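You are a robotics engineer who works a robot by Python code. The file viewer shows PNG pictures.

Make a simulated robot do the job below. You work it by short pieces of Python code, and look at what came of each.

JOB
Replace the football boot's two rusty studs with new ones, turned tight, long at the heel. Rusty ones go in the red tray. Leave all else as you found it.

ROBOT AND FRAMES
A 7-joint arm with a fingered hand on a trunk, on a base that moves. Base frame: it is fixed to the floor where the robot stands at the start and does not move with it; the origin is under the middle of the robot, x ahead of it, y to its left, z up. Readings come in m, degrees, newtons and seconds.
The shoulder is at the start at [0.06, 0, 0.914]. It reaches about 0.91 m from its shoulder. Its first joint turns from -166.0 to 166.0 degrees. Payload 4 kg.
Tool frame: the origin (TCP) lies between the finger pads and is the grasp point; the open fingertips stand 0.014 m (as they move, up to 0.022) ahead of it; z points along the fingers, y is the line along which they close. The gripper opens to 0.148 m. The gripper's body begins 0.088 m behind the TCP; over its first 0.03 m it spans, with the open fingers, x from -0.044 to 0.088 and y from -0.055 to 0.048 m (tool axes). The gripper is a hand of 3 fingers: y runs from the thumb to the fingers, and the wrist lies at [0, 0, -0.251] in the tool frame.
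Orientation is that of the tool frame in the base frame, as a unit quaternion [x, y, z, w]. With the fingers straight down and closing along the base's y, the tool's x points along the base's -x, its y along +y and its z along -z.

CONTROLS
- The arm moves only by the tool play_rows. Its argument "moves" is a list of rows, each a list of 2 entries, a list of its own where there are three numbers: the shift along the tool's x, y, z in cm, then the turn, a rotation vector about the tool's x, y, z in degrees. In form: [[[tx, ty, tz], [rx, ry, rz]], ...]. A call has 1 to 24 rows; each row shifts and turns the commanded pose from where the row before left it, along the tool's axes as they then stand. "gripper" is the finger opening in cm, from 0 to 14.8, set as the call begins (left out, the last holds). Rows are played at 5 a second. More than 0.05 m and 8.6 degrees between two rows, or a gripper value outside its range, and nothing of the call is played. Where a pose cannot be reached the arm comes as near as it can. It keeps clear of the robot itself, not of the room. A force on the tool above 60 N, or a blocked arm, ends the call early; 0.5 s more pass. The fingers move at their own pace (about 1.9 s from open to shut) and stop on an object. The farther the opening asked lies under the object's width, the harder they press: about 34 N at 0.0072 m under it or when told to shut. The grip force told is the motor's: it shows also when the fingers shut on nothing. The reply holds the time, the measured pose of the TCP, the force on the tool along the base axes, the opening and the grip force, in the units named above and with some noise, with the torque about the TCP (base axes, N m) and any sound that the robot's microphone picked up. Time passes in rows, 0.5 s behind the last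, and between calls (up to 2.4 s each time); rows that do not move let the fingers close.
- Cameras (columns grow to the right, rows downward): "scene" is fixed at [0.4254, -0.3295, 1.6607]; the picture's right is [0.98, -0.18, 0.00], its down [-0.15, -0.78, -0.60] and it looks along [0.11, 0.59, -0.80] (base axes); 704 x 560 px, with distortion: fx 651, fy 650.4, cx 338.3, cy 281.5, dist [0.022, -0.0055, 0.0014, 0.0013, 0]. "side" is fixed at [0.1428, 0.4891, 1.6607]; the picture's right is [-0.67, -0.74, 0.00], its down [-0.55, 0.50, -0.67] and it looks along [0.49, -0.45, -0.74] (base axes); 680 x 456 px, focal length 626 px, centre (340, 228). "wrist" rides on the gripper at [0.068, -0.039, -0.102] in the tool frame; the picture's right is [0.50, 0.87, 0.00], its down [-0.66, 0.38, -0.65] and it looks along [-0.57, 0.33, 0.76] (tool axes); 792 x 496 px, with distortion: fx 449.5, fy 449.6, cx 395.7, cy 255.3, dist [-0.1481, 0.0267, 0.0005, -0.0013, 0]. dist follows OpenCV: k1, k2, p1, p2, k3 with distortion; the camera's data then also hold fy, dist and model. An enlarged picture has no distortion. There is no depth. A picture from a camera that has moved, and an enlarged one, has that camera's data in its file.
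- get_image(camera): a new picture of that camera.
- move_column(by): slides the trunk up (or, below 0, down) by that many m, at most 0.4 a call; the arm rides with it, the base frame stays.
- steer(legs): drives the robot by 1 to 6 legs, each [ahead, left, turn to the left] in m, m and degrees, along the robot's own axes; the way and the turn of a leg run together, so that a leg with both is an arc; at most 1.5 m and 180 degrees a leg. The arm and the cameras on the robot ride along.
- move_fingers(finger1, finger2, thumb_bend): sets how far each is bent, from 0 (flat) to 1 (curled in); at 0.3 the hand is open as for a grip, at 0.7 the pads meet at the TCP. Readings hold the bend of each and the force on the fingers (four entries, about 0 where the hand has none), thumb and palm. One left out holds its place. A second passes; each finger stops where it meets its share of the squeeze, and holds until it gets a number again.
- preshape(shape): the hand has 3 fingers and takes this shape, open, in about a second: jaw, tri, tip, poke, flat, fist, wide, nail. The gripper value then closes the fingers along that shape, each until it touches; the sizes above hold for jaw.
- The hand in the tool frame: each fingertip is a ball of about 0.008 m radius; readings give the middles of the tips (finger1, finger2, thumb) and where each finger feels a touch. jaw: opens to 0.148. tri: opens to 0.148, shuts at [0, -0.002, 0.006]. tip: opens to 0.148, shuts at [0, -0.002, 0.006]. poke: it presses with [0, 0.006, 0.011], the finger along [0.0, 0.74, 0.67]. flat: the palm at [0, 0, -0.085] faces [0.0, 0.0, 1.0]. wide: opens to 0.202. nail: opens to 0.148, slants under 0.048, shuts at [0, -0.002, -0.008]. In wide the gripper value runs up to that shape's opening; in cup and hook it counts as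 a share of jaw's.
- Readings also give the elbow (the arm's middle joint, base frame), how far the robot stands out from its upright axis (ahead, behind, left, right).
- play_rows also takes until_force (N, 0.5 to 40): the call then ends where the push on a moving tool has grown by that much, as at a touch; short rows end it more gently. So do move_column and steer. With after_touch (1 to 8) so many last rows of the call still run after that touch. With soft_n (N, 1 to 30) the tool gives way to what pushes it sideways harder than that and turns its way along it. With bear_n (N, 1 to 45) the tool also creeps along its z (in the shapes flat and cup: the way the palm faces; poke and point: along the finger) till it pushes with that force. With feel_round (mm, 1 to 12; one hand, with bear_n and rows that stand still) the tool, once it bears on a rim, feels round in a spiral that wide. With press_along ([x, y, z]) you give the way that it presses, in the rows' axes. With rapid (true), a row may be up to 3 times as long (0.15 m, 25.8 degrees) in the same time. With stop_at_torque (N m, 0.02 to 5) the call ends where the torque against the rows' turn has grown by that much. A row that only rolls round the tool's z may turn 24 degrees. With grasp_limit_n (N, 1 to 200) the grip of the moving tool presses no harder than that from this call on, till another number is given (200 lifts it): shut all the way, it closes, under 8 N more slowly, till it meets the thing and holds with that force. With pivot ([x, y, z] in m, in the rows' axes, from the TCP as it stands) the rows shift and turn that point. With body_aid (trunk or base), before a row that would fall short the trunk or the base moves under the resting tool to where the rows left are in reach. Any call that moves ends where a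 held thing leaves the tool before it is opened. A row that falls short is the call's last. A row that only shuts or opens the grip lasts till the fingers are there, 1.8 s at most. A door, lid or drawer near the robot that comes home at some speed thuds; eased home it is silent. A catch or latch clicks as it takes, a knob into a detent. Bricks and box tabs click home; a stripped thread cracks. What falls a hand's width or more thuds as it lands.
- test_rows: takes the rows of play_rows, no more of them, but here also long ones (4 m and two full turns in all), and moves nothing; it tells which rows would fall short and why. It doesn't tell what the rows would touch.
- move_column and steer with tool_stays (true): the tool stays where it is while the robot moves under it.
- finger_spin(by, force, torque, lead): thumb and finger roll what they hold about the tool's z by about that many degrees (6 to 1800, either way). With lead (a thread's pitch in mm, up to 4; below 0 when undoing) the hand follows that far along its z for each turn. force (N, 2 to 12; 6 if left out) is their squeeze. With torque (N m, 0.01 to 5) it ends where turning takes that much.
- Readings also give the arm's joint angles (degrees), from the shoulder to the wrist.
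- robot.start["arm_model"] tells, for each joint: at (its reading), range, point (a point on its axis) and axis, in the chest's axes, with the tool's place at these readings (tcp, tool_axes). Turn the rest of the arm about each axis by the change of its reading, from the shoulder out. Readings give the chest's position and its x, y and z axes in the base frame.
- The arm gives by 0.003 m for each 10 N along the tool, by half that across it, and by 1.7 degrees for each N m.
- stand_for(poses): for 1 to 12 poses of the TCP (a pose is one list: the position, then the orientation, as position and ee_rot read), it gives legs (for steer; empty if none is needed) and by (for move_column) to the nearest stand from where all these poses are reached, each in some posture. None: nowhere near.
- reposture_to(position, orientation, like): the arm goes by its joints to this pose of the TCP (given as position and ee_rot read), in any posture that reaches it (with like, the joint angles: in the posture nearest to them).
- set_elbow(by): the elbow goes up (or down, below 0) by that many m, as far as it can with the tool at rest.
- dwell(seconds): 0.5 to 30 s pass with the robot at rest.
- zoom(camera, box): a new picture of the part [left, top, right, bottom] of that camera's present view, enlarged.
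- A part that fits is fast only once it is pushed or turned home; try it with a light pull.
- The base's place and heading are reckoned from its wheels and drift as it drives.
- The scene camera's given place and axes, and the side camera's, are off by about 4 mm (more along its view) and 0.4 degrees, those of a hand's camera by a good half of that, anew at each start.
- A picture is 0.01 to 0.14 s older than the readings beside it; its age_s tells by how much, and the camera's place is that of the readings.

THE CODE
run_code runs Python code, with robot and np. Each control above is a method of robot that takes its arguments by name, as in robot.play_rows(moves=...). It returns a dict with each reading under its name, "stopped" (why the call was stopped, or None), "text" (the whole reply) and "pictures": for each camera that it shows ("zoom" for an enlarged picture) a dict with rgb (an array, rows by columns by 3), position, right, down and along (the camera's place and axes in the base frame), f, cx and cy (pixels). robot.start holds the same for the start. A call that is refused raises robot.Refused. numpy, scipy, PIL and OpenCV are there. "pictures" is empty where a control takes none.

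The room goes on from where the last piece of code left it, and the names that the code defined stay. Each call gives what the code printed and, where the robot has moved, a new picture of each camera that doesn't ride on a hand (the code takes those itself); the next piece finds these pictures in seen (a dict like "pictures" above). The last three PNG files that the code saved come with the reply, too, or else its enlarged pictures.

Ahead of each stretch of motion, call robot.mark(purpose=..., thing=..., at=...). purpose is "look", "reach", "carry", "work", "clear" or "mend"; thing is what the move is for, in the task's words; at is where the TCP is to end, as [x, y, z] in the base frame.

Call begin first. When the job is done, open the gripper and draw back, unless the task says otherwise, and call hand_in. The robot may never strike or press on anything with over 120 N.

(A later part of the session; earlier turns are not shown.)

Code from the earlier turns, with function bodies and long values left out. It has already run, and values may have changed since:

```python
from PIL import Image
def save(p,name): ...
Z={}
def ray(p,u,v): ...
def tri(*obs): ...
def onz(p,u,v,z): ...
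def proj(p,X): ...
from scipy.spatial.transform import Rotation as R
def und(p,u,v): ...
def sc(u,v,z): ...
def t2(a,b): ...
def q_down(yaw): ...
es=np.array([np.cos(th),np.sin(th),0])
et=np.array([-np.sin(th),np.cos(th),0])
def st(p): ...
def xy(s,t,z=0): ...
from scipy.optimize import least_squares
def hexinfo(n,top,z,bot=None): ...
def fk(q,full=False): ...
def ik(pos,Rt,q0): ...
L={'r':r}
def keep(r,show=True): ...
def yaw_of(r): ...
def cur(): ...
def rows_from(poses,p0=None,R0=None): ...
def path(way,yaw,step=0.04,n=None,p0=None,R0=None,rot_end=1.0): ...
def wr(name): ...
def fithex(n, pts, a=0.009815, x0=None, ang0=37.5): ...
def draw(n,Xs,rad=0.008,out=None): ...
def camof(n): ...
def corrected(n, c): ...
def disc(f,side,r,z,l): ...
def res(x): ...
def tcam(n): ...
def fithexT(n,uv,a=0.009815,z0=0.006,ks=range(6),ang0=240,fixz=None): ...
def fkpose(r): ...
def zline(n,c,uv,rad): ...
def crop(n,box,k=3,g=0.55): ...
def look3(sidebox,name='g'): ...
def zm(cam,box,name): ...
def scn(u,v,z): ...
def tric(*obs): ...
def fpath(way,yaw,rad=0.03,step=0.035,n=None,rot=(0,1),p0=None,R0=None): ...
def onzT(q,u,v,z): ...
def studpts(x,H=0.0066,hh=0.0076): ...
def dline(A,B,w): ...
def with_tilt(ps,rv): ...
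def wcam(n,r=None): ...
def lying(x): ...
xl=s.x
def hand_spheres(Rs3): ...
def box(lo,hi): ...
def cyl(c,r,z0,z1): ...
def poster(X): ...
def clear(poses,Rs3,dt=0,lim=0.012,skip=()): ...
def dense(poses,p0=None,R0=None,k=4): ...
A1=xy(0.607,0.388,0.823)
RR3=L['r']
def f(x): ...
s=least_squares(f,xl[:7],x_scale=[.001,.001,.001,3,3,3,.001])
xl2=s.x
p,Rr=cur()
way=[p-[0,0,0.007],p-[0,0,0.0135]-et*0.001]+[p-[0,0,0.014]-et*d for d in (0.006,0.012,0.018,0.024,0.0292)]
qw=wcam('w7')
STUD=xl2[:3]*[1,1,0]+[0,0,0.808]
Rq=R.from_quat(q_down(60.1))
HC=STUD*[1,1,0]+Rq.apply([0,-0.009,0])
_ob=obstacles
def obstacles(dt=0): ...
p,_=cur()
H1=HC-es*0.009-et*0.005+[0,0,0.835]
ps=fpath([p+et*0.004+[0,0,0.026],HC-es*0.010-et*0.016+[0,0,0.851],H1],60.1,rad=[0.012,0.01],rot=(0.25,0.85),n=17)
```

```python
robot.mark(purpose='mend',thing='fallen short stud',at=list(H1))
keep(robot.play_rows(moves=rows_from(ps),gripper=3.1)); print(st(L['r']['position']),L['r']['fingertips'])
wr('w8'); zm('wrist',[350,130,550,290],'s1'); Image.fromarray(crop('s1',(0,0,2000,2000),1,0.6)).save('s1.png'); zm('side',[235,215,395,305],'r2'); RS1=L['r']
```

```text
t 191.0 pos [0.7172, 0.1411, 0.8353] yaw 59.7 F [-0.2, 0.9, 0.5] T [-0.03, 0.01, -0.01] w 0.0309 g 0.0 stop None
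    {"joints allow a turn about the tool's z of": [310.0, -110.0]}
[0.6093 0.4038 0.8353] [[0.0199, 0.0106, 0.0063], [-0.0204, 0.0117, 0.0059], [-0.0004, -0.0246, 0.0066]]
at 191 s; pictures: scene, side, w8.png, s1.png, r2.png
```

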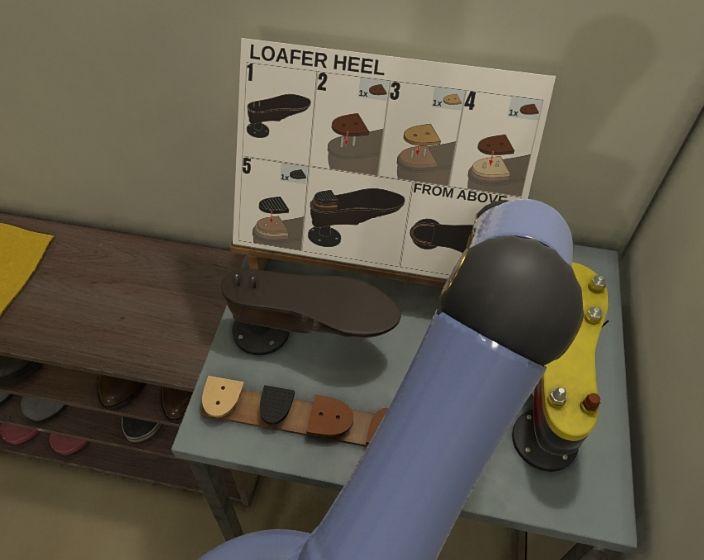

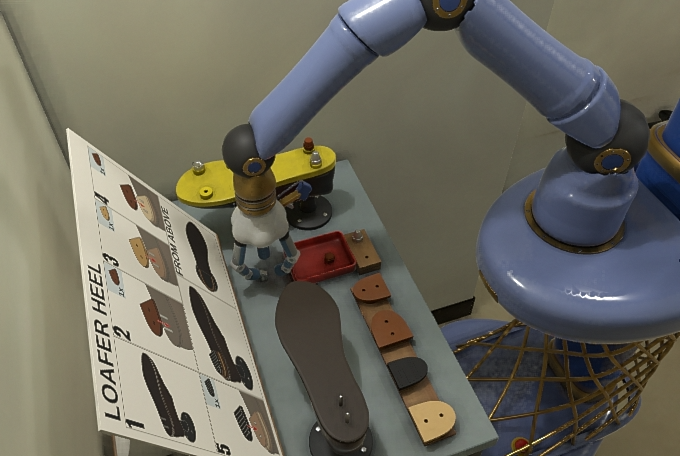

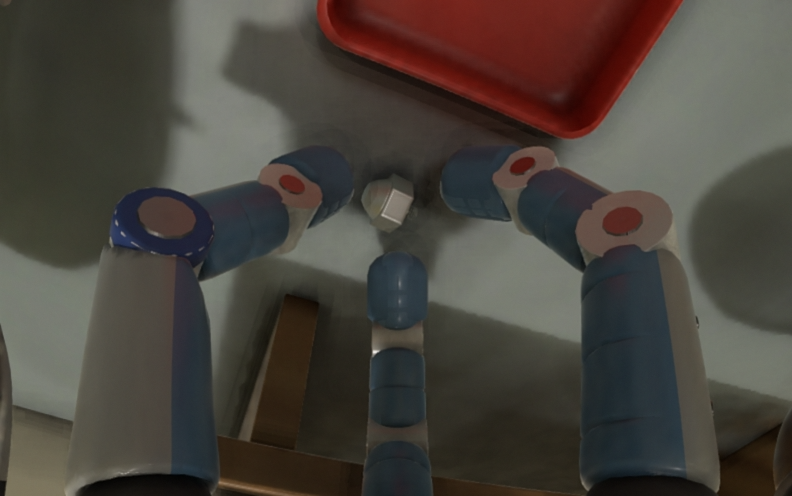

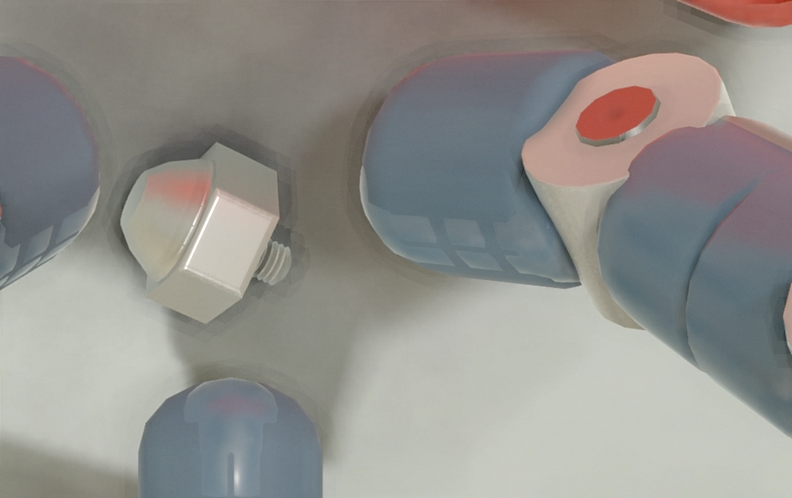

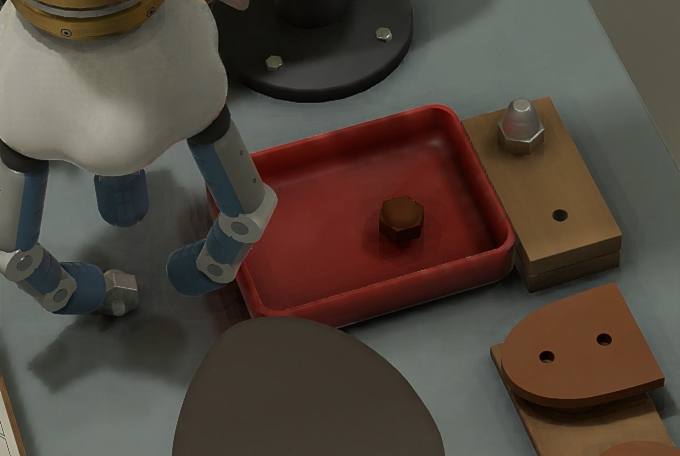

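```python
qw=wcam('s1',RS1)
ob=[(0,-.004,(184,268)),(1,-.004,(217,188)),(2,-.004,(217,142)),(5,-.004,(146,292)),(0,.004,(243,295)),(1,.004,(279,217)),(2,.004,(277,170)),(5,.004,(206,324))]
def f(x,zp=None):
    ax,c=lying(x); o=[proj(qw,c(k,d))-uv for k,d,uv in ob]
    if zp: o.append([(x[2]-zp)/0.0004])
    return np.concatenate(o)
p,Rr=cur()
for zp in (None,0.8055):
    s=least_squares(lambda x:f(x,zp),xl2[:6],x_scale=[.001,.001,.001,3,3,3]); x3=s.x; print(x3,st(x3[:3]),'tool',Rr.inv().apply(x3[:3]-p),np.round(s.fun,1))
```

```text
[  0.7198   0.1509   0.8032 149.6537  -1.0269   0.1997] [0.608  0.4138 0.8032] tool [-0.0099  0.0027  0.032 ] [-2.7 -0.3  1.5 -0.8  0.3 -0.2  0.9  2.8  0.1  0.8  1.  -0.1 -1.   0.9
 -0.  -3. ]
[  0.7198   0.1498   0.8048 149.6589  -0.9928   0.247 ] [0.6084 0.4128 0.8048] tool [-0.009   0.0022  0.0304] [-3.2  0.1  1.5 -1.4  0.3 -1.3 -0.   3.6  0.3  1.5  1.7 -0.3 -0.4  0.2
 -0.2 -1.9 -1.7]
at 191 s; pictures: none, as the robot has not moved
```

```python
robot.mark(purpose='mend',thing='fallen short stud',at=list(p+Rr.apply([-0.0096,-0.0071,0.022])))
rows=[[[-0.35,-0.1,0.65],[0,0,0]],[[-0.33,-0.2,0.55],[0,0,0]],[[-0.22,-0.25,0.45],[0,0,0]],[[-0.06,-0.16,0.3],[0,0,0]],[[0,0,0.2],[0,0,0]],[[0,0,0.2],[0,0,0]]]
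keep(robot.play_rows(moves=rows,until_force=2)); print(st(L['r']['position']),L['r']['fingertips'],L['r']['finger forces'])
zm('wrist',[350,150,510,280],'s1'); Image.fromarray(crop('s1',(0,0,2000,2000),1,0.6)).save('s1.png'); zm('side',[235,245,295,295],'r2'); RS1=L['r']
```

```text
t 192.9 pos [0.7281, 0.1447, 0.8146] yaw 59.6 F [-0.4, 0.3, 1.6] T [-0.06, 0.01, 0.03] w 0.0316 g 0.1 stop stopped in row 6: the force on the tool changed by as much as was asked; the commanded pose now lies on the row's line, as far along as the tool got
    {'touch': [None, None, [-0.0018, -0.0246, 0.0153]], "joints allow a turn about the tool's z of": [310.0, -110.0], 'stopped in row 6': "the force on the tool changed by as much as was asked; the commanded pose now lies on the row's line, as far along as the tool got"}
[0.618  0.4112 0.8146] [[0.0199, 0.0106, 0.0063], [-0.0204, 0.0117, 0.0059], [0.0004, -0.023, 0.0058]] [0.0, 0.1, 0.0, 0.0, 0.9, 0.0]
at 193 s; pictures: scene, side, s1.png, r2.png
```

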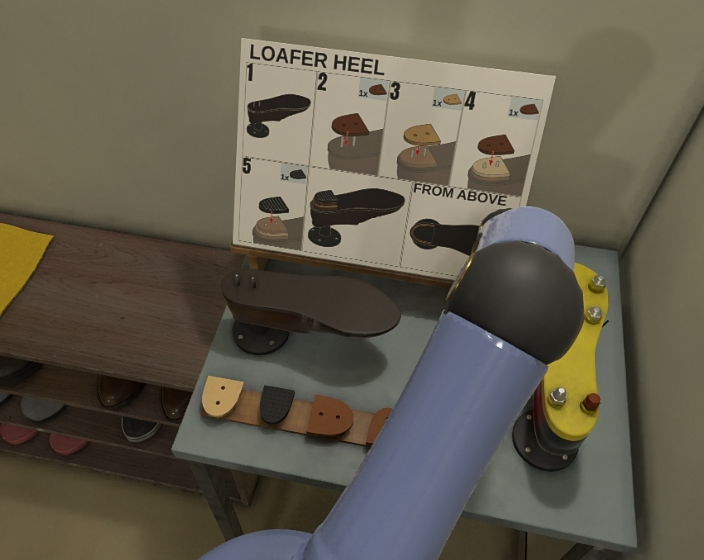

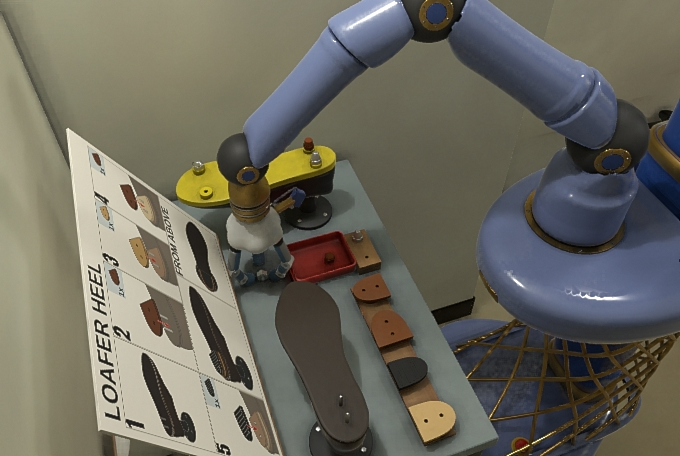

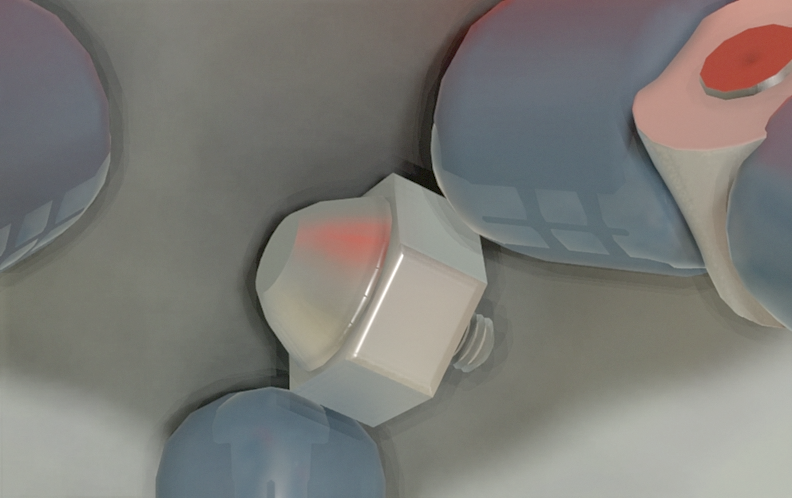

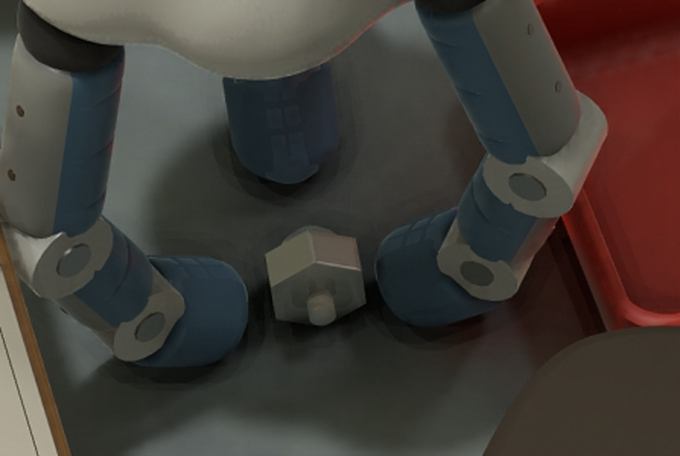

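```python
qw=wcam('s1',RS1)
ob=[(0,-.004,(352,357)),(1,-.004,(400,243)),(2,-.004,(393,173)),(5,-.004,(290,389)),(0,.004,(433,397)),(1,.004,(486,283)),(5,.004,(373,426))]
p,Rr=cur()
for zp in (None,p[2]-0.0093):
    s=least_squares(lambda x:f(x,zp),xl2[:6],x_scale=[.001,.001,.001,3,3,3]); x3=s.x; print(x3,st(x3[:3]),'tool',Rr.inv().apply(x3[:3]-p),np.round(s.fun,1))
```

```text
[  0.7192   0.1496   0.8042 149.5919  -0.9023   0.6121] [0.6079 0.4124 0.8042] tool [0.0003 0.0101 0.0104] [-3.7  0.5  2.2 -0.1 -0.8  0.8  1.   1.2  0.7 -1.7  1.1  0.3 -0.6 -1. ]
[  0.7192   0.1491   0.8048 149.6666  -0.8715   0.4927] [0.6081 0.412  0.8048] tool [0.0006 0.0099 0.0099] [-4.   0.8  2.2 -0.4 -0.8 -0.   0.6  1.4  0.9 -1.3  1.6  0.1 -0.5 -0.5
 -1.3]
at 193 s; pictures: none, as the robot has not moved
```

```python
keep(robot.play_rows(moves=[[[0,0,0],[0,0,0]]]*3,gripper=1.7)); print(L['r']['bend'],L['r']['fingertips'],L['r']['finger forces'])
zm('wrist',[350,150,510,280],'s1'); Image.fromarray(crop('s1',(0,0,2000,2000),1,0.6)).save('s1.png'); zm('side',[235,245,295,295],'r2'); RS1=L['r']
```

```text
t 194.0 pos [0.7281, 0.1445, 0.8146] yaw 59.6 F [0.4, 0.1, 0.0] T [-0.01, 0.01, 0.03] w 0.0208 g 22.0 stop None
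    {'mean force': [0.31, 0.0, 1.37], "joints allow a turn about the tool's z of": [310.0, -110.0]}
[0.72, 0.72, 0.67] [[0.0084, 0.0012, -0.001], [-0.0068, 0.0027, -0.0001], [-0.0006, -0.0053, -0.0009]] [0.0, 0.0, 0.1, 0.1, 0.1, 0.0]
at 194 s; pictures: scene, side, s1.png, r2.png
```

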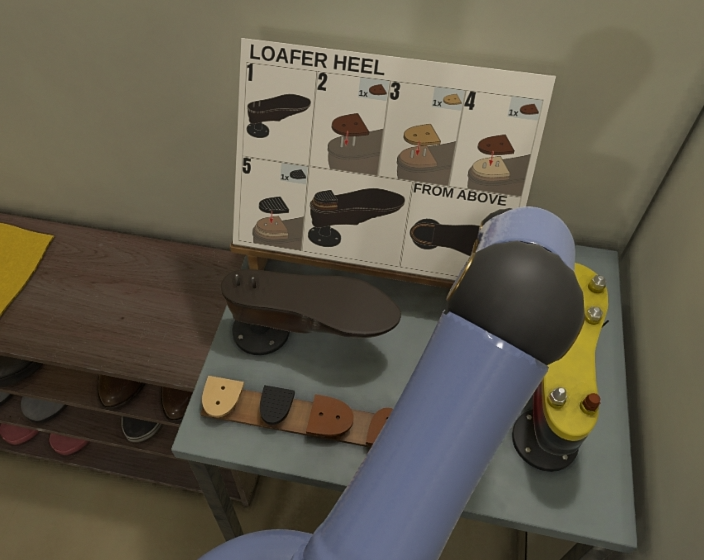

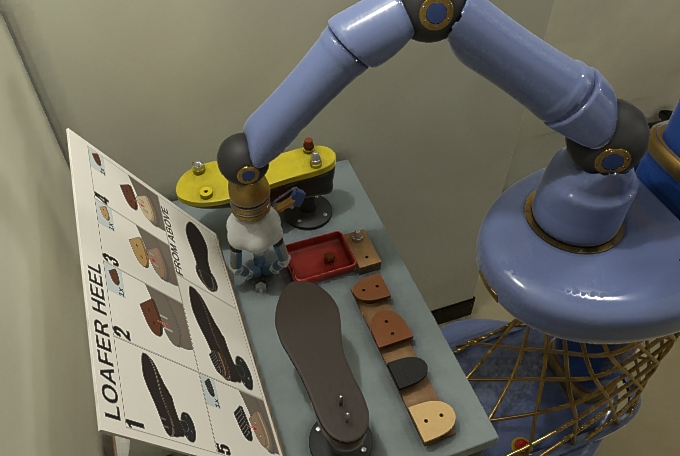

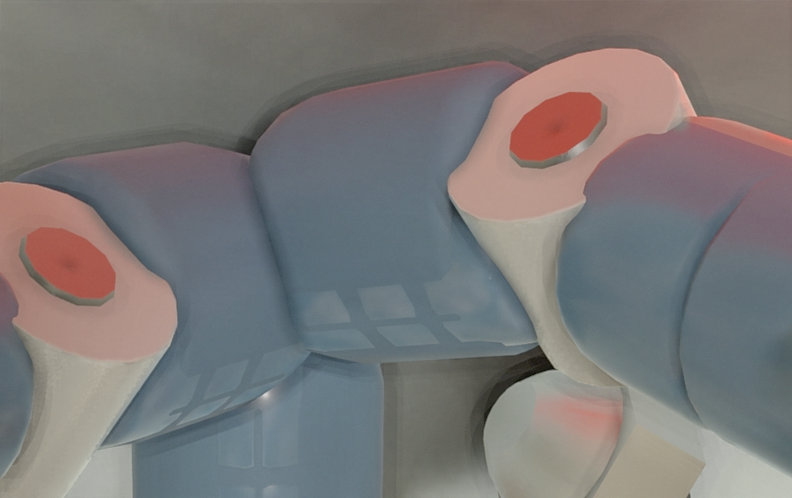

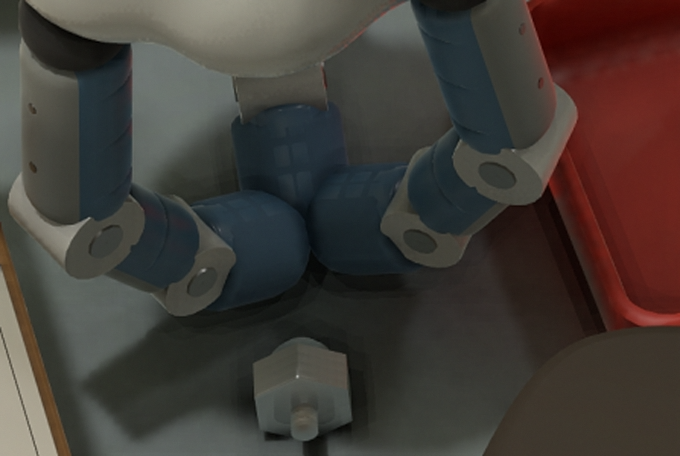

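```python
zm('side',[247,276,275,298],'t1'); Image.fromarray(crop('t1',(0,0,2000,2000),1,0.6)).save('t1.png')
zm('wrist',[440,220,560,310],'t2'); Image.fromarray(crop('t2',(0,0,2000,2000),1,0.6)).save('t2.png')
```

```text
at 194 s; pictures: t1.png, t2.png
```

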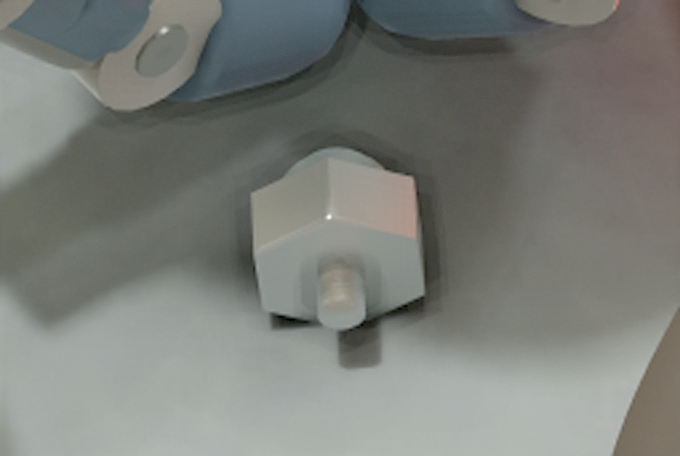

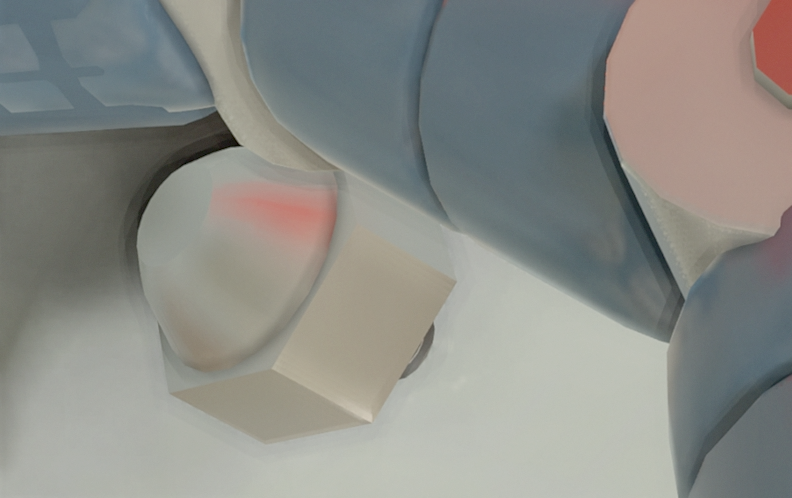

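```python
qw=wcam('t2',RS1)
ob=[(0,-.004,(273,368)),(1,-.004,(356,226)),(5,-.004,(169,394)),(0,.004,(372,422)),(1,.004,(457,282)),(5,.004,(266,442))]
p,Rr=cur()
for zp in (None,p[2]-0.0099):
    s=least_squares(lambda x:f(x,zp),xl2[:6],x_scale=[.001,.001,.001,3,3,3]); x3=s.x; print(x3,st(x3[:3]),'tool',Rr.inv().apply(x3[:3]-p),np.round(s.fun,1))
STUD=x3[:3]*[1,1,0]+[0,0,0.808]-Rr.apply([0,0.0006,0]); yq=x3[3]-90
Rq=R.from_quat(q_down(yq)); HC=STUD*[1,1,0]+Rq.apply([0,-0.0092,0]); print(yq,st(HC))
ps=fpath([p+[0,0,0.004]+(HC-p)*[1,1,0]*0.15,HC+[0,0,p[2]+0.004]+Rq.apply([0,-0.003,0]),HC+[0,0,p[2]+0.001]],yq,rad=0.004,n=7)
clear(dense(ps),0.0235,dt=-0.029)
```

```text
[  0.6994   0.1677   0.8047 144.7279  -0.4276  -0.2323] [0.5827 0.4216 0.8047] tool [-0.0055  0.0365  0.01  ] [-0.6  1.3  1.1 -0.8  0.6 -1.   0.1  0.3 -1.3 -0.4  0.1  0.7]
[  0.6994   0.1677   0.8047 144.7308  -0.4295  -0.2371] [0.5827 0.4216 0.8047] tool [-0.0055  0.0365  0.01  ] [-0.6  1.3  1.1 -0.8  0.6 -1.   0.1  0.3 -1.3 -0.5  0.1  0.7 -0. ]
54.73080852378993 [0.5923 0.4194 0.    ]
{'table': (np.float64(0.0), 'f20', 0), 'ledge': (np.float64(-7.3), 'f22', 27), 'poster': (np.float64(0.7), 'f22', 27), 'trayB': (np.float64(6.6), 'f10', 0), 'bootF': (np.float64(6.9), 'th2', 0), 'bootR': (np.float64(4.6), 'th1', 0), 'stud': (np.float64(1.3), 'f20', 21)}
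at 194 s; pictures: none, as the robot has not moved
```

```python
from scipy.interpolate import PchipInterpolator
from scipy.spatial.transform import Slerp
def dirv(a): a=np.radians(a); return np.cos(a)*es+np.sin(a)*et
def lean(a,deg): return R.from_rotvec(np.cross([0,0,1],dirv(a))*np.radians(deg))   # wrist goes towards table direction a
def keypath(keys,n,p0=None,R0=None):
    """keys: list of (share, position, rotation)"""
    if p0 is None: p0,R0=cur()
    u=[0]+[k[0] for k in keys]; P_=PchipInterpolator(u,np.array([p0]+[k[1] for k in keys])); Sl=Slerp(u,R.concatenate([R0]+[k[2] for k in keys]))
    return [(P_(t),Sl(t)) for t in np.linspace(0,1,n+1)[1:]]
def check(ps):
    rw=rows_from(ps); print('max step',round(max(np.linalg.norm(r[0]) for r in rw),2),round(max(np.linalg.norm(r[1]) for r in rw),2),robot.test_rows(moves=rw)['text'].split('\nfingertips')[0])
EP=np.array([np.cos(np.radians(210)),np.sin(np.radians(210)),0])   # tool direction from the free finger1 to the pair
PIN=EP*0.0095+[0,0,0.006]
THD=x3[3]+22.4; print(THD)
for al in [15,20,24]:
    Rg=lean(THD+180,al)*R.from_quat(q_down(THD-172.4)); G=STUD+[0,0,0.001]-Rg.apply(PIN)
    print(al,Rg.apply(EP)@dirv(THD+180)); clear([(G,Rg)],0.0235,dt=-0.029); clear([(G+Rg.apply([0,0,-0.02])-et*0.003,Rg)],0.0235,dt=-0.029)
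al=20; Rg=lean(THD+180,al)*R.from_quat(q_down(THD-172.4)); G=STUD+[0,0,0.001]-Rg.apply(PIN)
p,Rr=cur(); H2=G+[0,0,0.019]-et*0.005
keys=[(0.15,p-et*0.009+[0,0,0.012]-es*0.004,Rr),(0.33,xy(0.602,0.396,0.843),R.from_quat(q_down(42))),(0.7,xy(0.586,0.402,0.846),lean(THD+180,9)*R.from_quat(q_down(5))),(1,H2,Rg)]
ps=keypath(keys,16); clear(dense(ps),0.0235,dt=-0.029); check(ps)
```

```text
167.13080852378994
15 0.9659258262890684
{'table': (np.float64(-0.6), 'f20', 0), 'ledge': (np.float64(3.0), 'f22', 0), 'stud': (np.float64(1.4), 'th0', 0)}
{'ledge': (np.float64(2.7), 'f21', 0), 'poster': (np.float64(11.9), 'f22', 0), 'stud': (np.float64(8.4), 'f20', 0)}
20 0.9396926207859085
{'table': (np.float64(-0.8), 'f20', 0), 'ledge': (np.float64(5.0), 'f22', 0), 'trayB': (np.float64(11.7), 'th1', 0), 'stud': (np.float64(1.4), 'th0', 0)}
{'ledge': (np.float64(5.4), 'f21', 0), 'stud': (np.float64(8.4), 'f20', 0)}
24 0.913545457642601
{'table': (np.float64(-0.9), 'f20', 0), 'ledge': (np.float64(7.0), 'f22', 0), 'trayB': (np.float64(10.0), 'th1', 0), 'bootF': (np.float64(5.2), 'palm', 0), 'bootR': (np.float64(10.4), 'palm', 0), 'midL': (np.float64(9.0), 'palm', 0), 'stud': (np.float64(1.4), 'th0', 0)}
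{'ledge': (np.float64(6.5), 'f22', 0), 'bootF': (np.float64(4.7), 'palm', 0), 'bootR': (np.float64(8.1), 'palm', 0), 'midL': (np.float64(4.1), 'palm', 0), 'stud': (np.float64(8.4), 'f20', 0)}
{'table': (np.float64(0.8), 'f20', 0), 'ledge': (np.float64(2.9), 'f22', 0), 'poster': (np.float64(11.1), 'f22', 0), 'trayB': (np.float64(4.3), 'f10', 3), 'bootF': (np.float64(6.3), 'th2', 2), 'bootR': (np.float64(3.9), 'th1', 1), 'stud': (np.float64(5.8), 'f20', 63)}
max step 0.88 6.43 every row is in reach
at 194 s; pictures: scene, side
```

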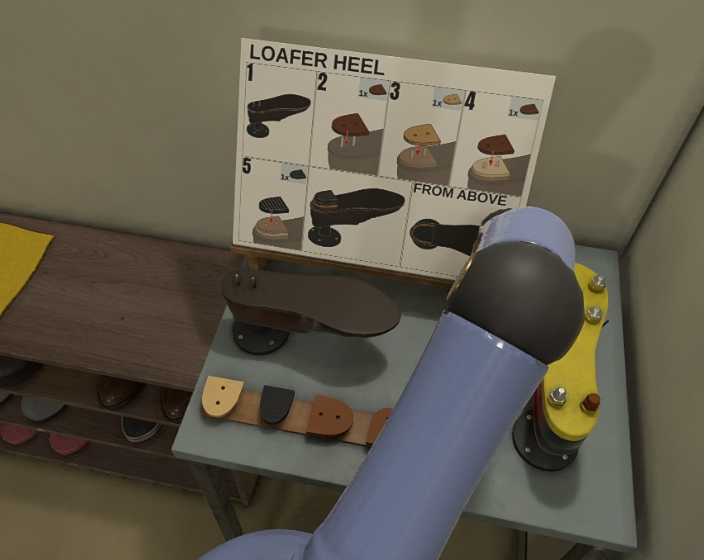

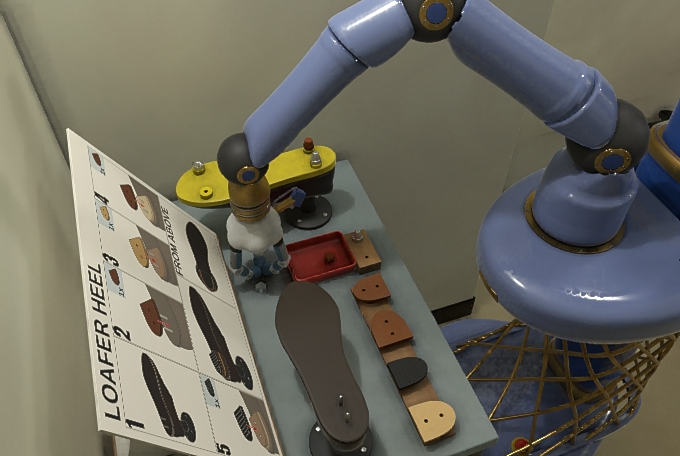

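```python
robot.mark(purpose='mend',thing='fallen short stud',at=list(H2))
keep(robot.play_rows(moves=rows_from(ps),gripper=3.1,grasp_limit_n=6)); print(st(L['r']['position']),L['r']['fingertips'],L['r']['bend'])
wr('w9'); zm('wrist',[300,130,460,260],'s1'); Image.fromarray(crop('s1',(0,0,2000,2000),1,0.6)).save('s1.png'); zm('side',[230,250,290,300],'r2'); RS1=L['r']
```

```text
t 197.8 pos [0.6931, 0.1672, 0.8377] yaw -6.9 F [1.1, -0.9, 0.7] T [0.04, -0.03, -0.01] w 0.031 g 0.0 stop None
    {"joints allow a turn about the tool's z of": [250.0, -170.0]}
[0.5771 0.4187 0.8377] [[0.021, 0.0121, 0.0058], [-0.0201, 0.0125, 0.0056], [0.0002, -0.0244, 0.0057]] [0.62, 0.62, 0.62]
at 198 s; pictures: scene, side, w9.png, s1.png, r2.png
```

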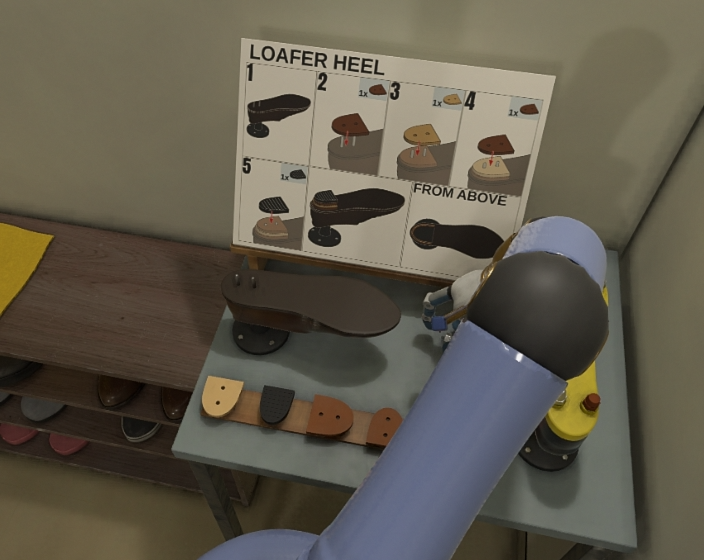

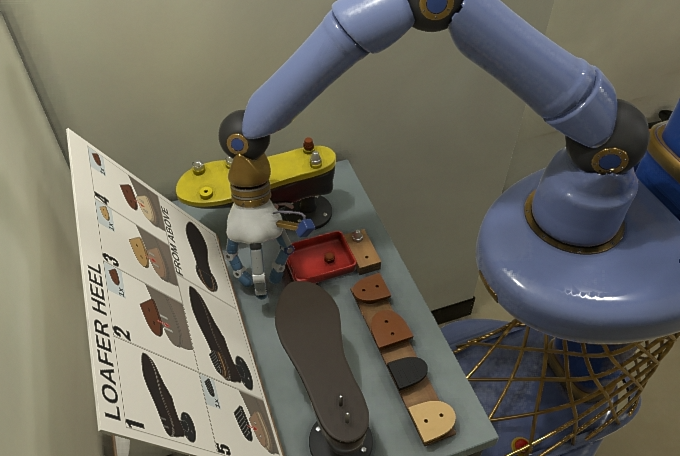

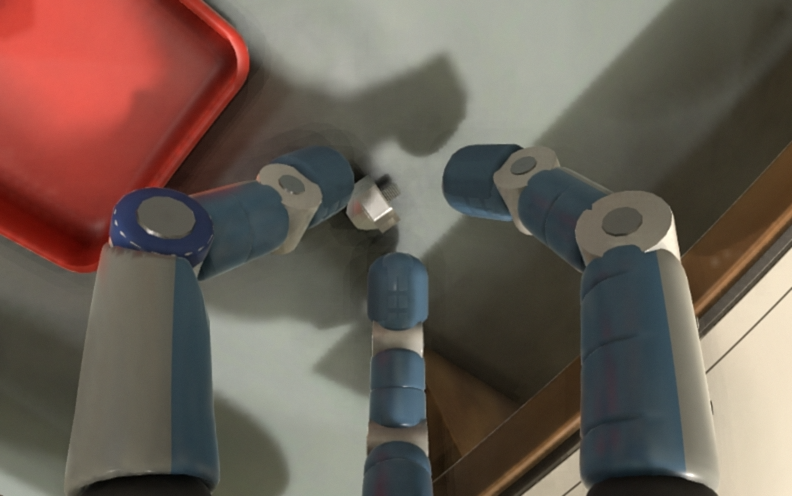

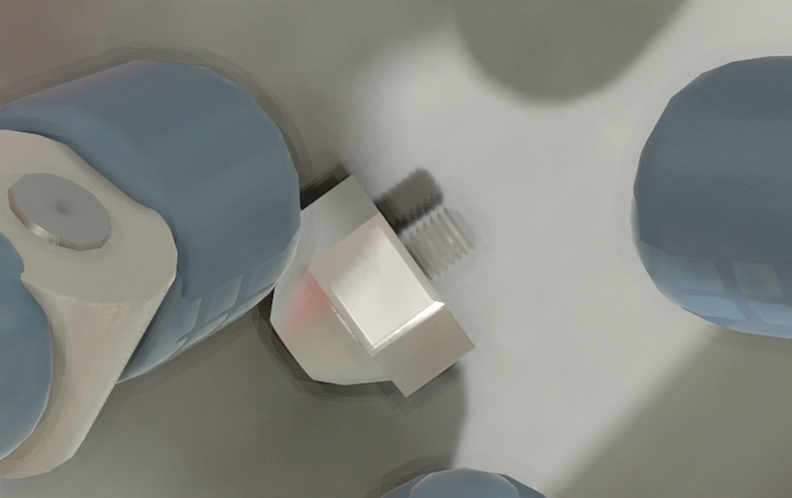

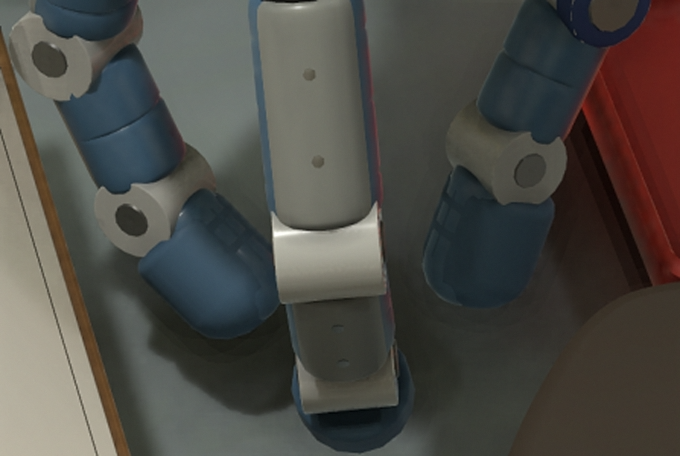

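```python
OFF=np.array([-0.0001,0.0006,0.0025])  # wrist model minus true, tool frame
qw=wcam('s1',RS1)
ob=[(0,.004,(444,304)),(1,.004,(378,211)),(2,.004,(353,175)),(5,.004,(474,347)),(0,-.004,(372,352)),(1,-.004,(307,265)),(5,-.004,(408,397))]
p,Rr=cur()
for zp in (None,0.8055):
    s=least_squares(lambda x:f(x,zp),x3,x_scale=[.001,.001,.001,3,3,3]); x4=s.x; c=x4[:3]-Rr.apply(OFF); print(x4,st(c),'rel. pinch',st(c-(p+Rr.apply(PIN))),np.round(s.fun,1))
print(np.degrees(np.arctan2(*(Rr.apply(-EP)[1::-1]))))
```

```text
[  0.6961   0.1703   0.8049 144.8147  -0.1259   1.2098] [0.5796 0.4219 0.8072] rel. pinch [-0.0042  0.0047 -0.0217] [-0.1 -2.2  1.3  0.6  0.   0.9  1.3 -0.4 -0.7  2.3 -0.4 -0.4 -1.4 -0.8]
[  0.696    0.1701   0.8053 144.798   -0.159    1.1747] [0.5795 0.4217 0.8076] rel. pinch [-0.0043  0.0045 -0.0212] [ 0.1 -2.2  1.3  0.4 -0.1  0.6  1.5 -0.2 -0.7  2.5 -0.7 -0.5 -1.4 -0.5
 -0.5]
144.8314339606833
at 198 s; pictures: none, as the robot has not moved
```

```python
d=xy(-0.0037,0.0045,0)
way=[p+d*0.5+[0,0,-0.005],p+d*0.85+[0,0,-0.011],p+d+[0,0,-0.016],p+d+[0,0,-0.0195],p+d+[0,0,-0.022]]
robot.mark(purpose='mend',thing='fallen short stud',at=list(way[-1]))
keep(robot.play_rows(moves=rows_from([(w,Rr) for w in way]),until_force=2)); print(st(L['r']['position']),L['r']['fingertips'],L['r']['finger forces'])
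zm('wrist',[300,160,460,290],'s1'); Image.fromarray(crop('s1',(0,0,2000,2000),1,0.6)).save('s1.png'); zm('side',[230,250,290,300],'r2'); RS1=L['r']
```

```text
t 199.5 pos [0.692, 0.1733, 0.8202] yaw -6.8 F [-0.2, -0.5, 1.4] T [-0.01, 0.0, 0.0] w 0.0313 g 0.0 stop stopped in row 5: the force on the tool changed by as much as was asked; the commanded pose now lies on the row's line, as far along as the tool got
    {'touch': [None, None, [-0.005, -0.0251, 0.0156]], "joints allow a turn about the tool's z of": [250.0, -170.0], 'stopped in row 5': "the force on the tool changed by as much as was asked; the commanded pose now lies on the row's line, as far along as the tool got"}
[0.5737 0.4239 0.8202] [[0.021, 0.0121, 0.0058], [-0.0201, 0.0125, 0.0056], [-0.0002, -0.0232, 0.0061]] [0.1, 0.0, 0.0, 0.0, 0.8, 0.0]
at 199 s; pictures: scene, side, s1.png, r2.png
```

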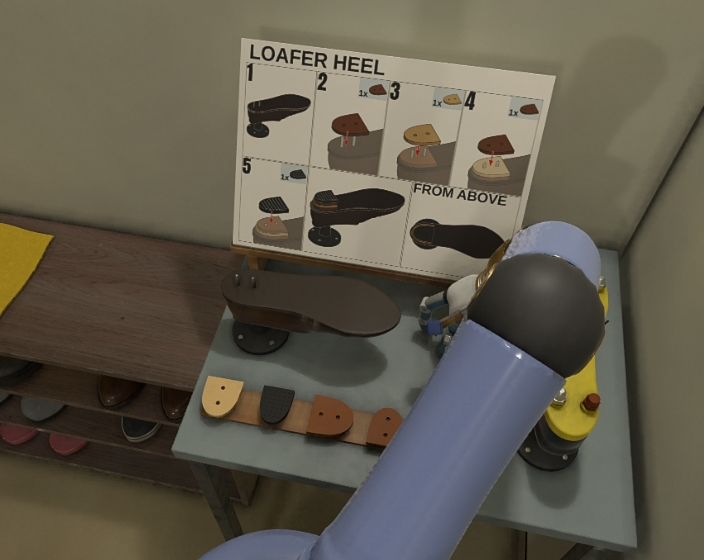

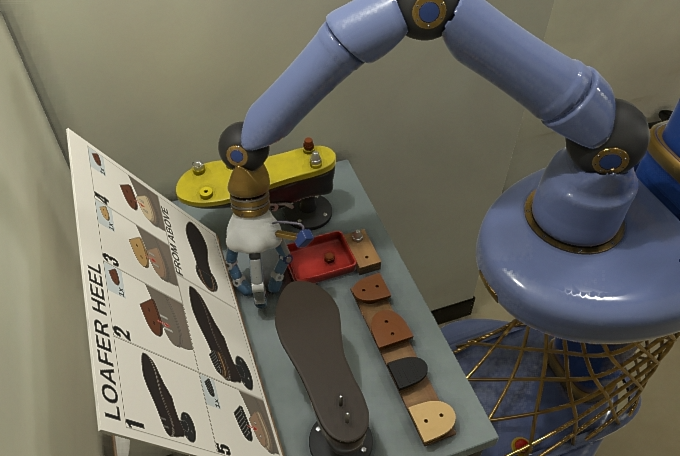

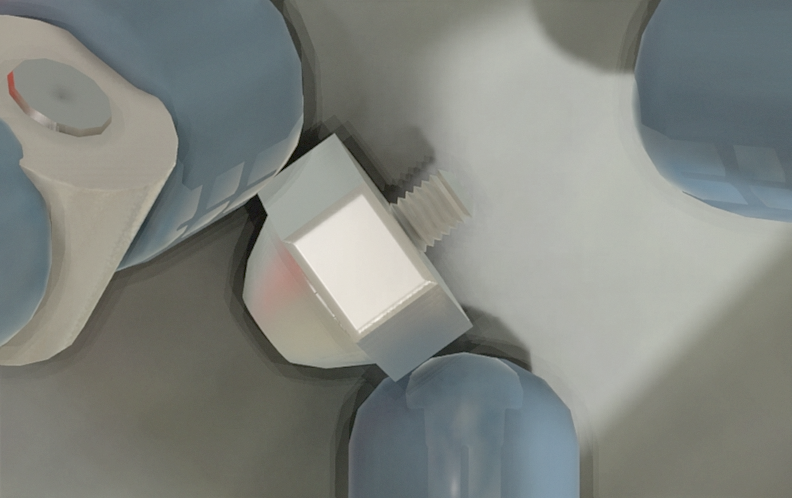

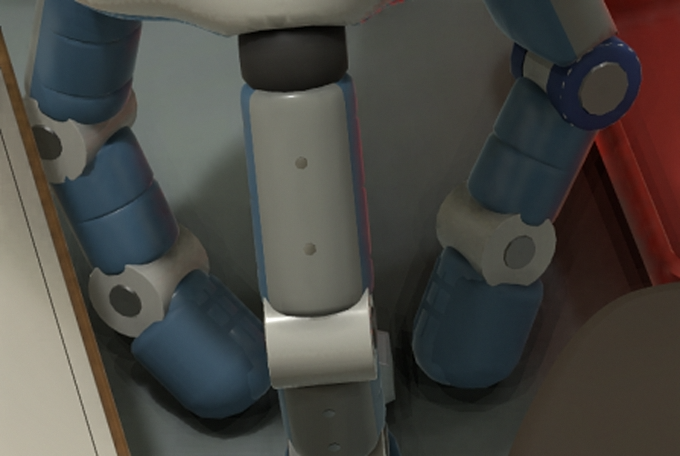

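```python
qw=wcam('s1',RS1)
ob=[(0,.004,(438,283)),(1,.004,(364,188)),(2,.004,(334,133)),(5,.004,(473,325)),(0,-.004,(357,340)),(1,-.004,(284,241)),(2,-.004,(257,195)),(5,-.004,(396,382))]
p,Rr=cur()
s=least_squares(f,x4,x_scale=[.001,.001,.001,3,3,3]); x5=s.x; c=x5[:3]-Rr.apply(OFF); d=c-(p+Rr.apply(PIN)); print(x5,st(c),'along thread, lateral(+t side), up',d@dirv(THD),d@dirv(THD-90),d[2],np.round(s.fun,1))
```

```text
[  0.6973   0.171    0.8045 145.3477  -0.2982  -0.3751] [0.5804 0.423  0.8068] along thread, lateral(+t side), up 0.0001776715736942283 0.0005436170298028459 -0.0045192674246931075 [-0.1  0.4  0.6 -4.8  0.1  3.4 -0.8 -0.   0.1  2.6 -0.6  2.1  0.6 -1.9
  0.2 -1.6]
at 199 s; pictures: none, as the robot has not moved
```

```python
keep(robot.move_fingers(finger2=0.652,thumb_bend=0.652)); print(L['r']['bend'],L['r']['fingertips'],L['r']['finger forces'])
zm('wrist',[300,160,460,290],'s1'); Image.fromarray(crop('s1',(0,0,2000,2000),1,0.6)).save('s1.png'); zm('side',[230,250,290,300],'r2'); RS1=L['r']
```

```text
t 200.5 pos [0.6921, 0.1731, 0.8207] yaw -7.1 F [0.2, 0.5, 1.5] T [-0.05, -0.01, -0.01] w 0.0239 g 0.1 stop None
    {'mean force': [0.04, -0.59, 1.14], 'touch': [None, [-0.013, 0.002, 0.009], [-0.0051, -0.0222, 0.0141]]}
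[0.62, 0.64, 0.64] [[0.021, 0.0121, 0.0058], [-0.0152, 0.0094, 0.0058], [-0.0001, -0.0207, 0.0073]] [0.1, 0.3, 0.0, 0.0, 1.2, 0.0]
at 201 s; pictures: scene, side, s1.png, r2.png
```

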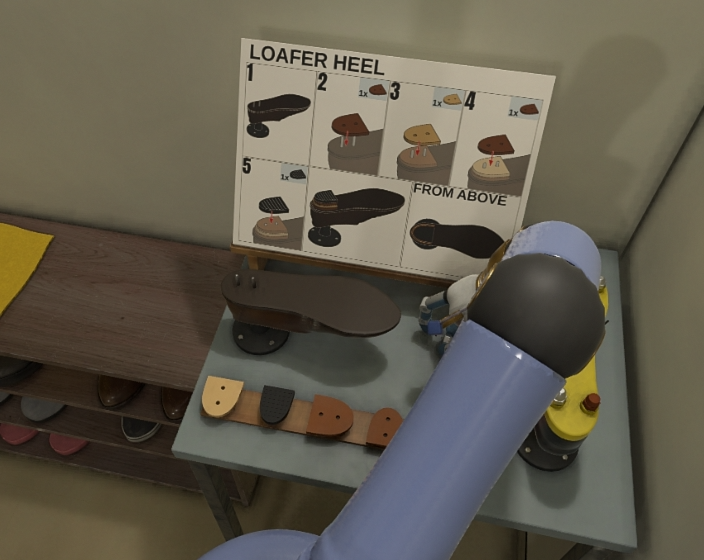

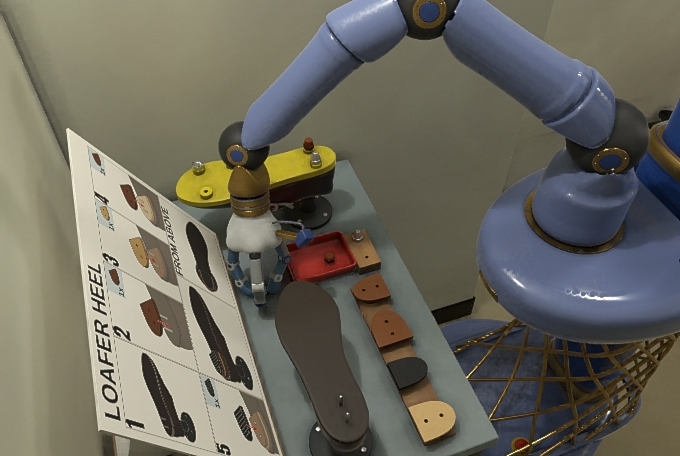

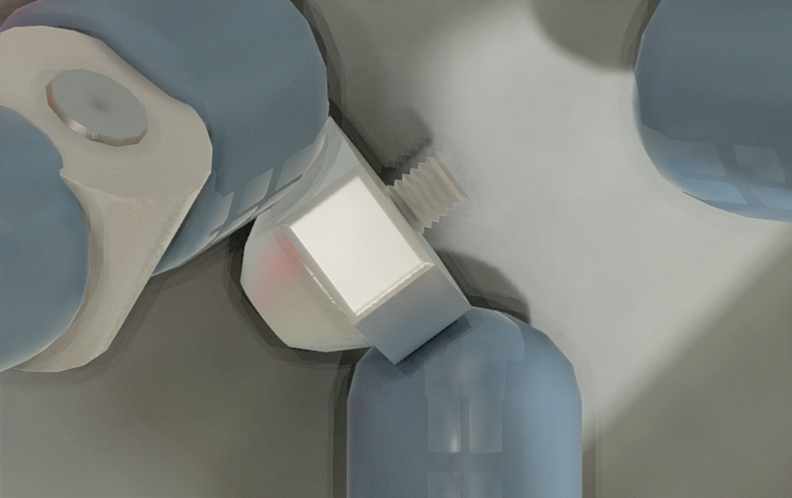

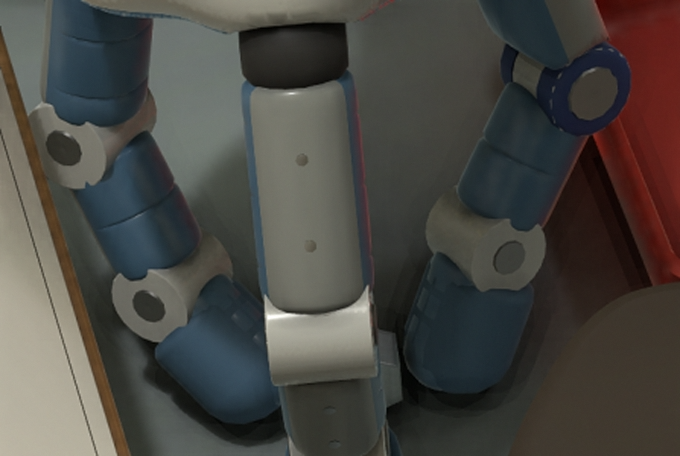

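```python
keep(robot.move_fingers(finger2=0.675,thumb_bend=0.68)); print(L['r']['bend'],L['r']['fingertips'],L['r']['finger forces'])
zm('wrist',[300,160,460,290],'s1'); Image.fromarray(crop('s1',(0,0,2000,2000),1,0.6)).save('s1.png'); zm('side',[230,250,290,300],'r2'); RS1=L['r']
```

```text
t 201.8 pos [0.692, 0.1732, 0.8215] yaw -6.8 F [0.5, -0.9, 2.8] T [0.0, 0.0, -0.03] w 0.0194 g 5.4 stop None
    {'mean force': [-0.19, -1.1, 2.66], 'touch': [None, [-0.0133, 0.0055, 0.0103], [-0.0026, -0.0123, 0.0096]]}
[0.62, 0.64, 0.67] [[0.021, 0.0121, 0.0058], [-0.0152, 0.0109, 0.0066], [0.0, -0.0157, 0.0076]] [0.0, 5.7, 0.1, 0.1, 6.3, 0.1]
at 202 s; pictures: scene, side, s1.png, r2.png
```

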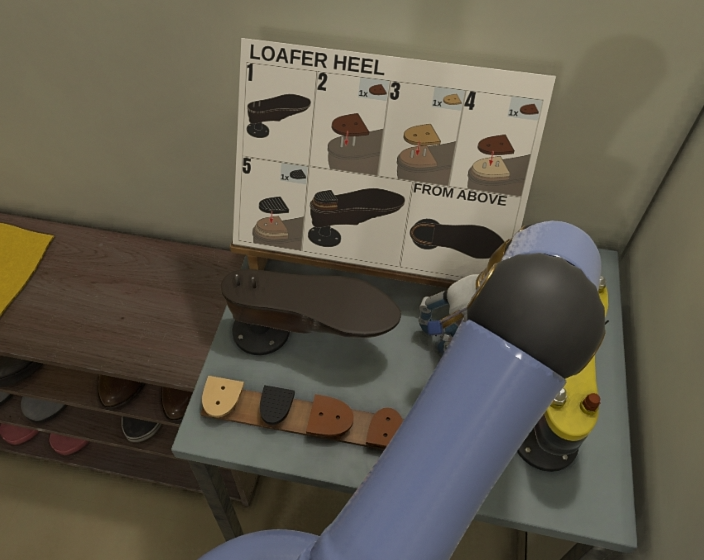

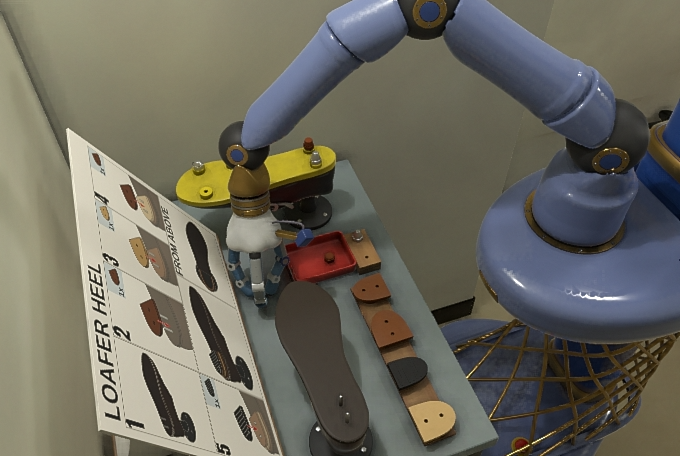

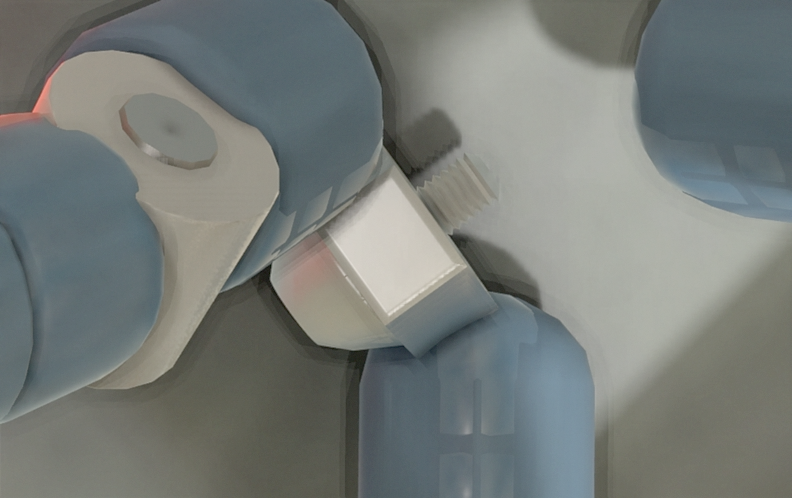

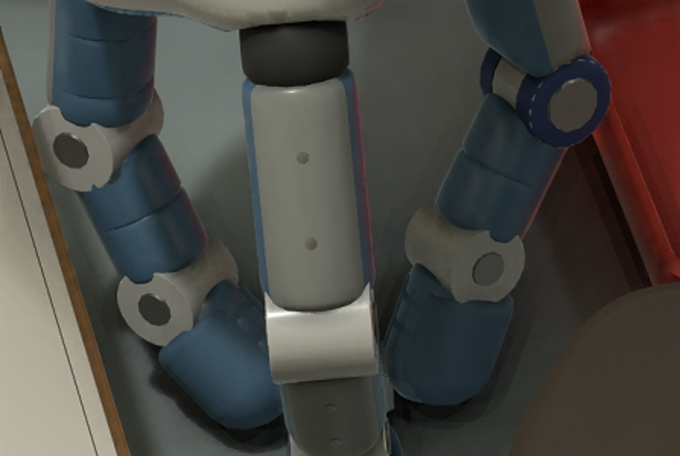

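```python
p,Rr=cur(); Z['s0']=Z['s1']
robot.mark(purpose='mend',thing='fallen short stud',at=list(p+[0,0,0.008]-et*0.004))
keep(robot.play_rows(moves=rows_from([(p+[0,0,0.003]-et*0.0005,Rr),(p+[0,0,0.0058]-et*0.002,Rr),(p+[0,0,0.008]-et*0.004,Rr)]))); print(L['r']['bend'],L['r']['fingertips'],L['r']['finger forces'])
zm('wrist',[300,160,460,290],'s1')
keep(robot.dwell(seconds=2)); print(L['r']['finger forces'])
zm('wrist',[300,160,460,290],'s2'); RS1=L['r']
Image.fromarray(np.hstack([crop(n,(230,90,560,400),1.5,0.6) for n in ['s0','s1','s2']])).save('s3.png')
```

```text
t 202.8 pos [0.6901, 0.1698, 0.828] yaw -6.9 F [-0.7, 0.3, 0.4] T [-0.03, 0.0, 0.02] w 0.0171 g 4.3 stop None
    {'touch': [None, [-0.0144, 0.006, 0.0106], [-0.0043, -0.0082, 0.0071]], "joints allow a turn about the tool's z of": [250.0, -170.0]}
[0.62, 0.62, 0.67] [[0.021, 0.0121, 0.0058], [-0.0171, 0.0106, 0.0084], [-0.0004, -0.0137, 0.0063]] [0.1, 4.3, 0.1, 0.1, 4.6, 0.0]
t 204.8 pos [0.6901, 0.1701, 0.828] yaw -6.8 F [1.0, 0.3, 0.5] T [0.03, -0.01, 0.03] w 0.0171 g 4.7 stop None
    {'mean force': [-0.03, 0.04, -0.19], 'touch': [None, [-0.014, 0.0057, 0.0099], [-0.0035, -0.0092, 0.007]]}
[0.1, 4.3, 0.1, 0.1, 4.5, 0.0]
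at 205 s; pictures: scene, side, s1.png, s2.png, s3.png
```

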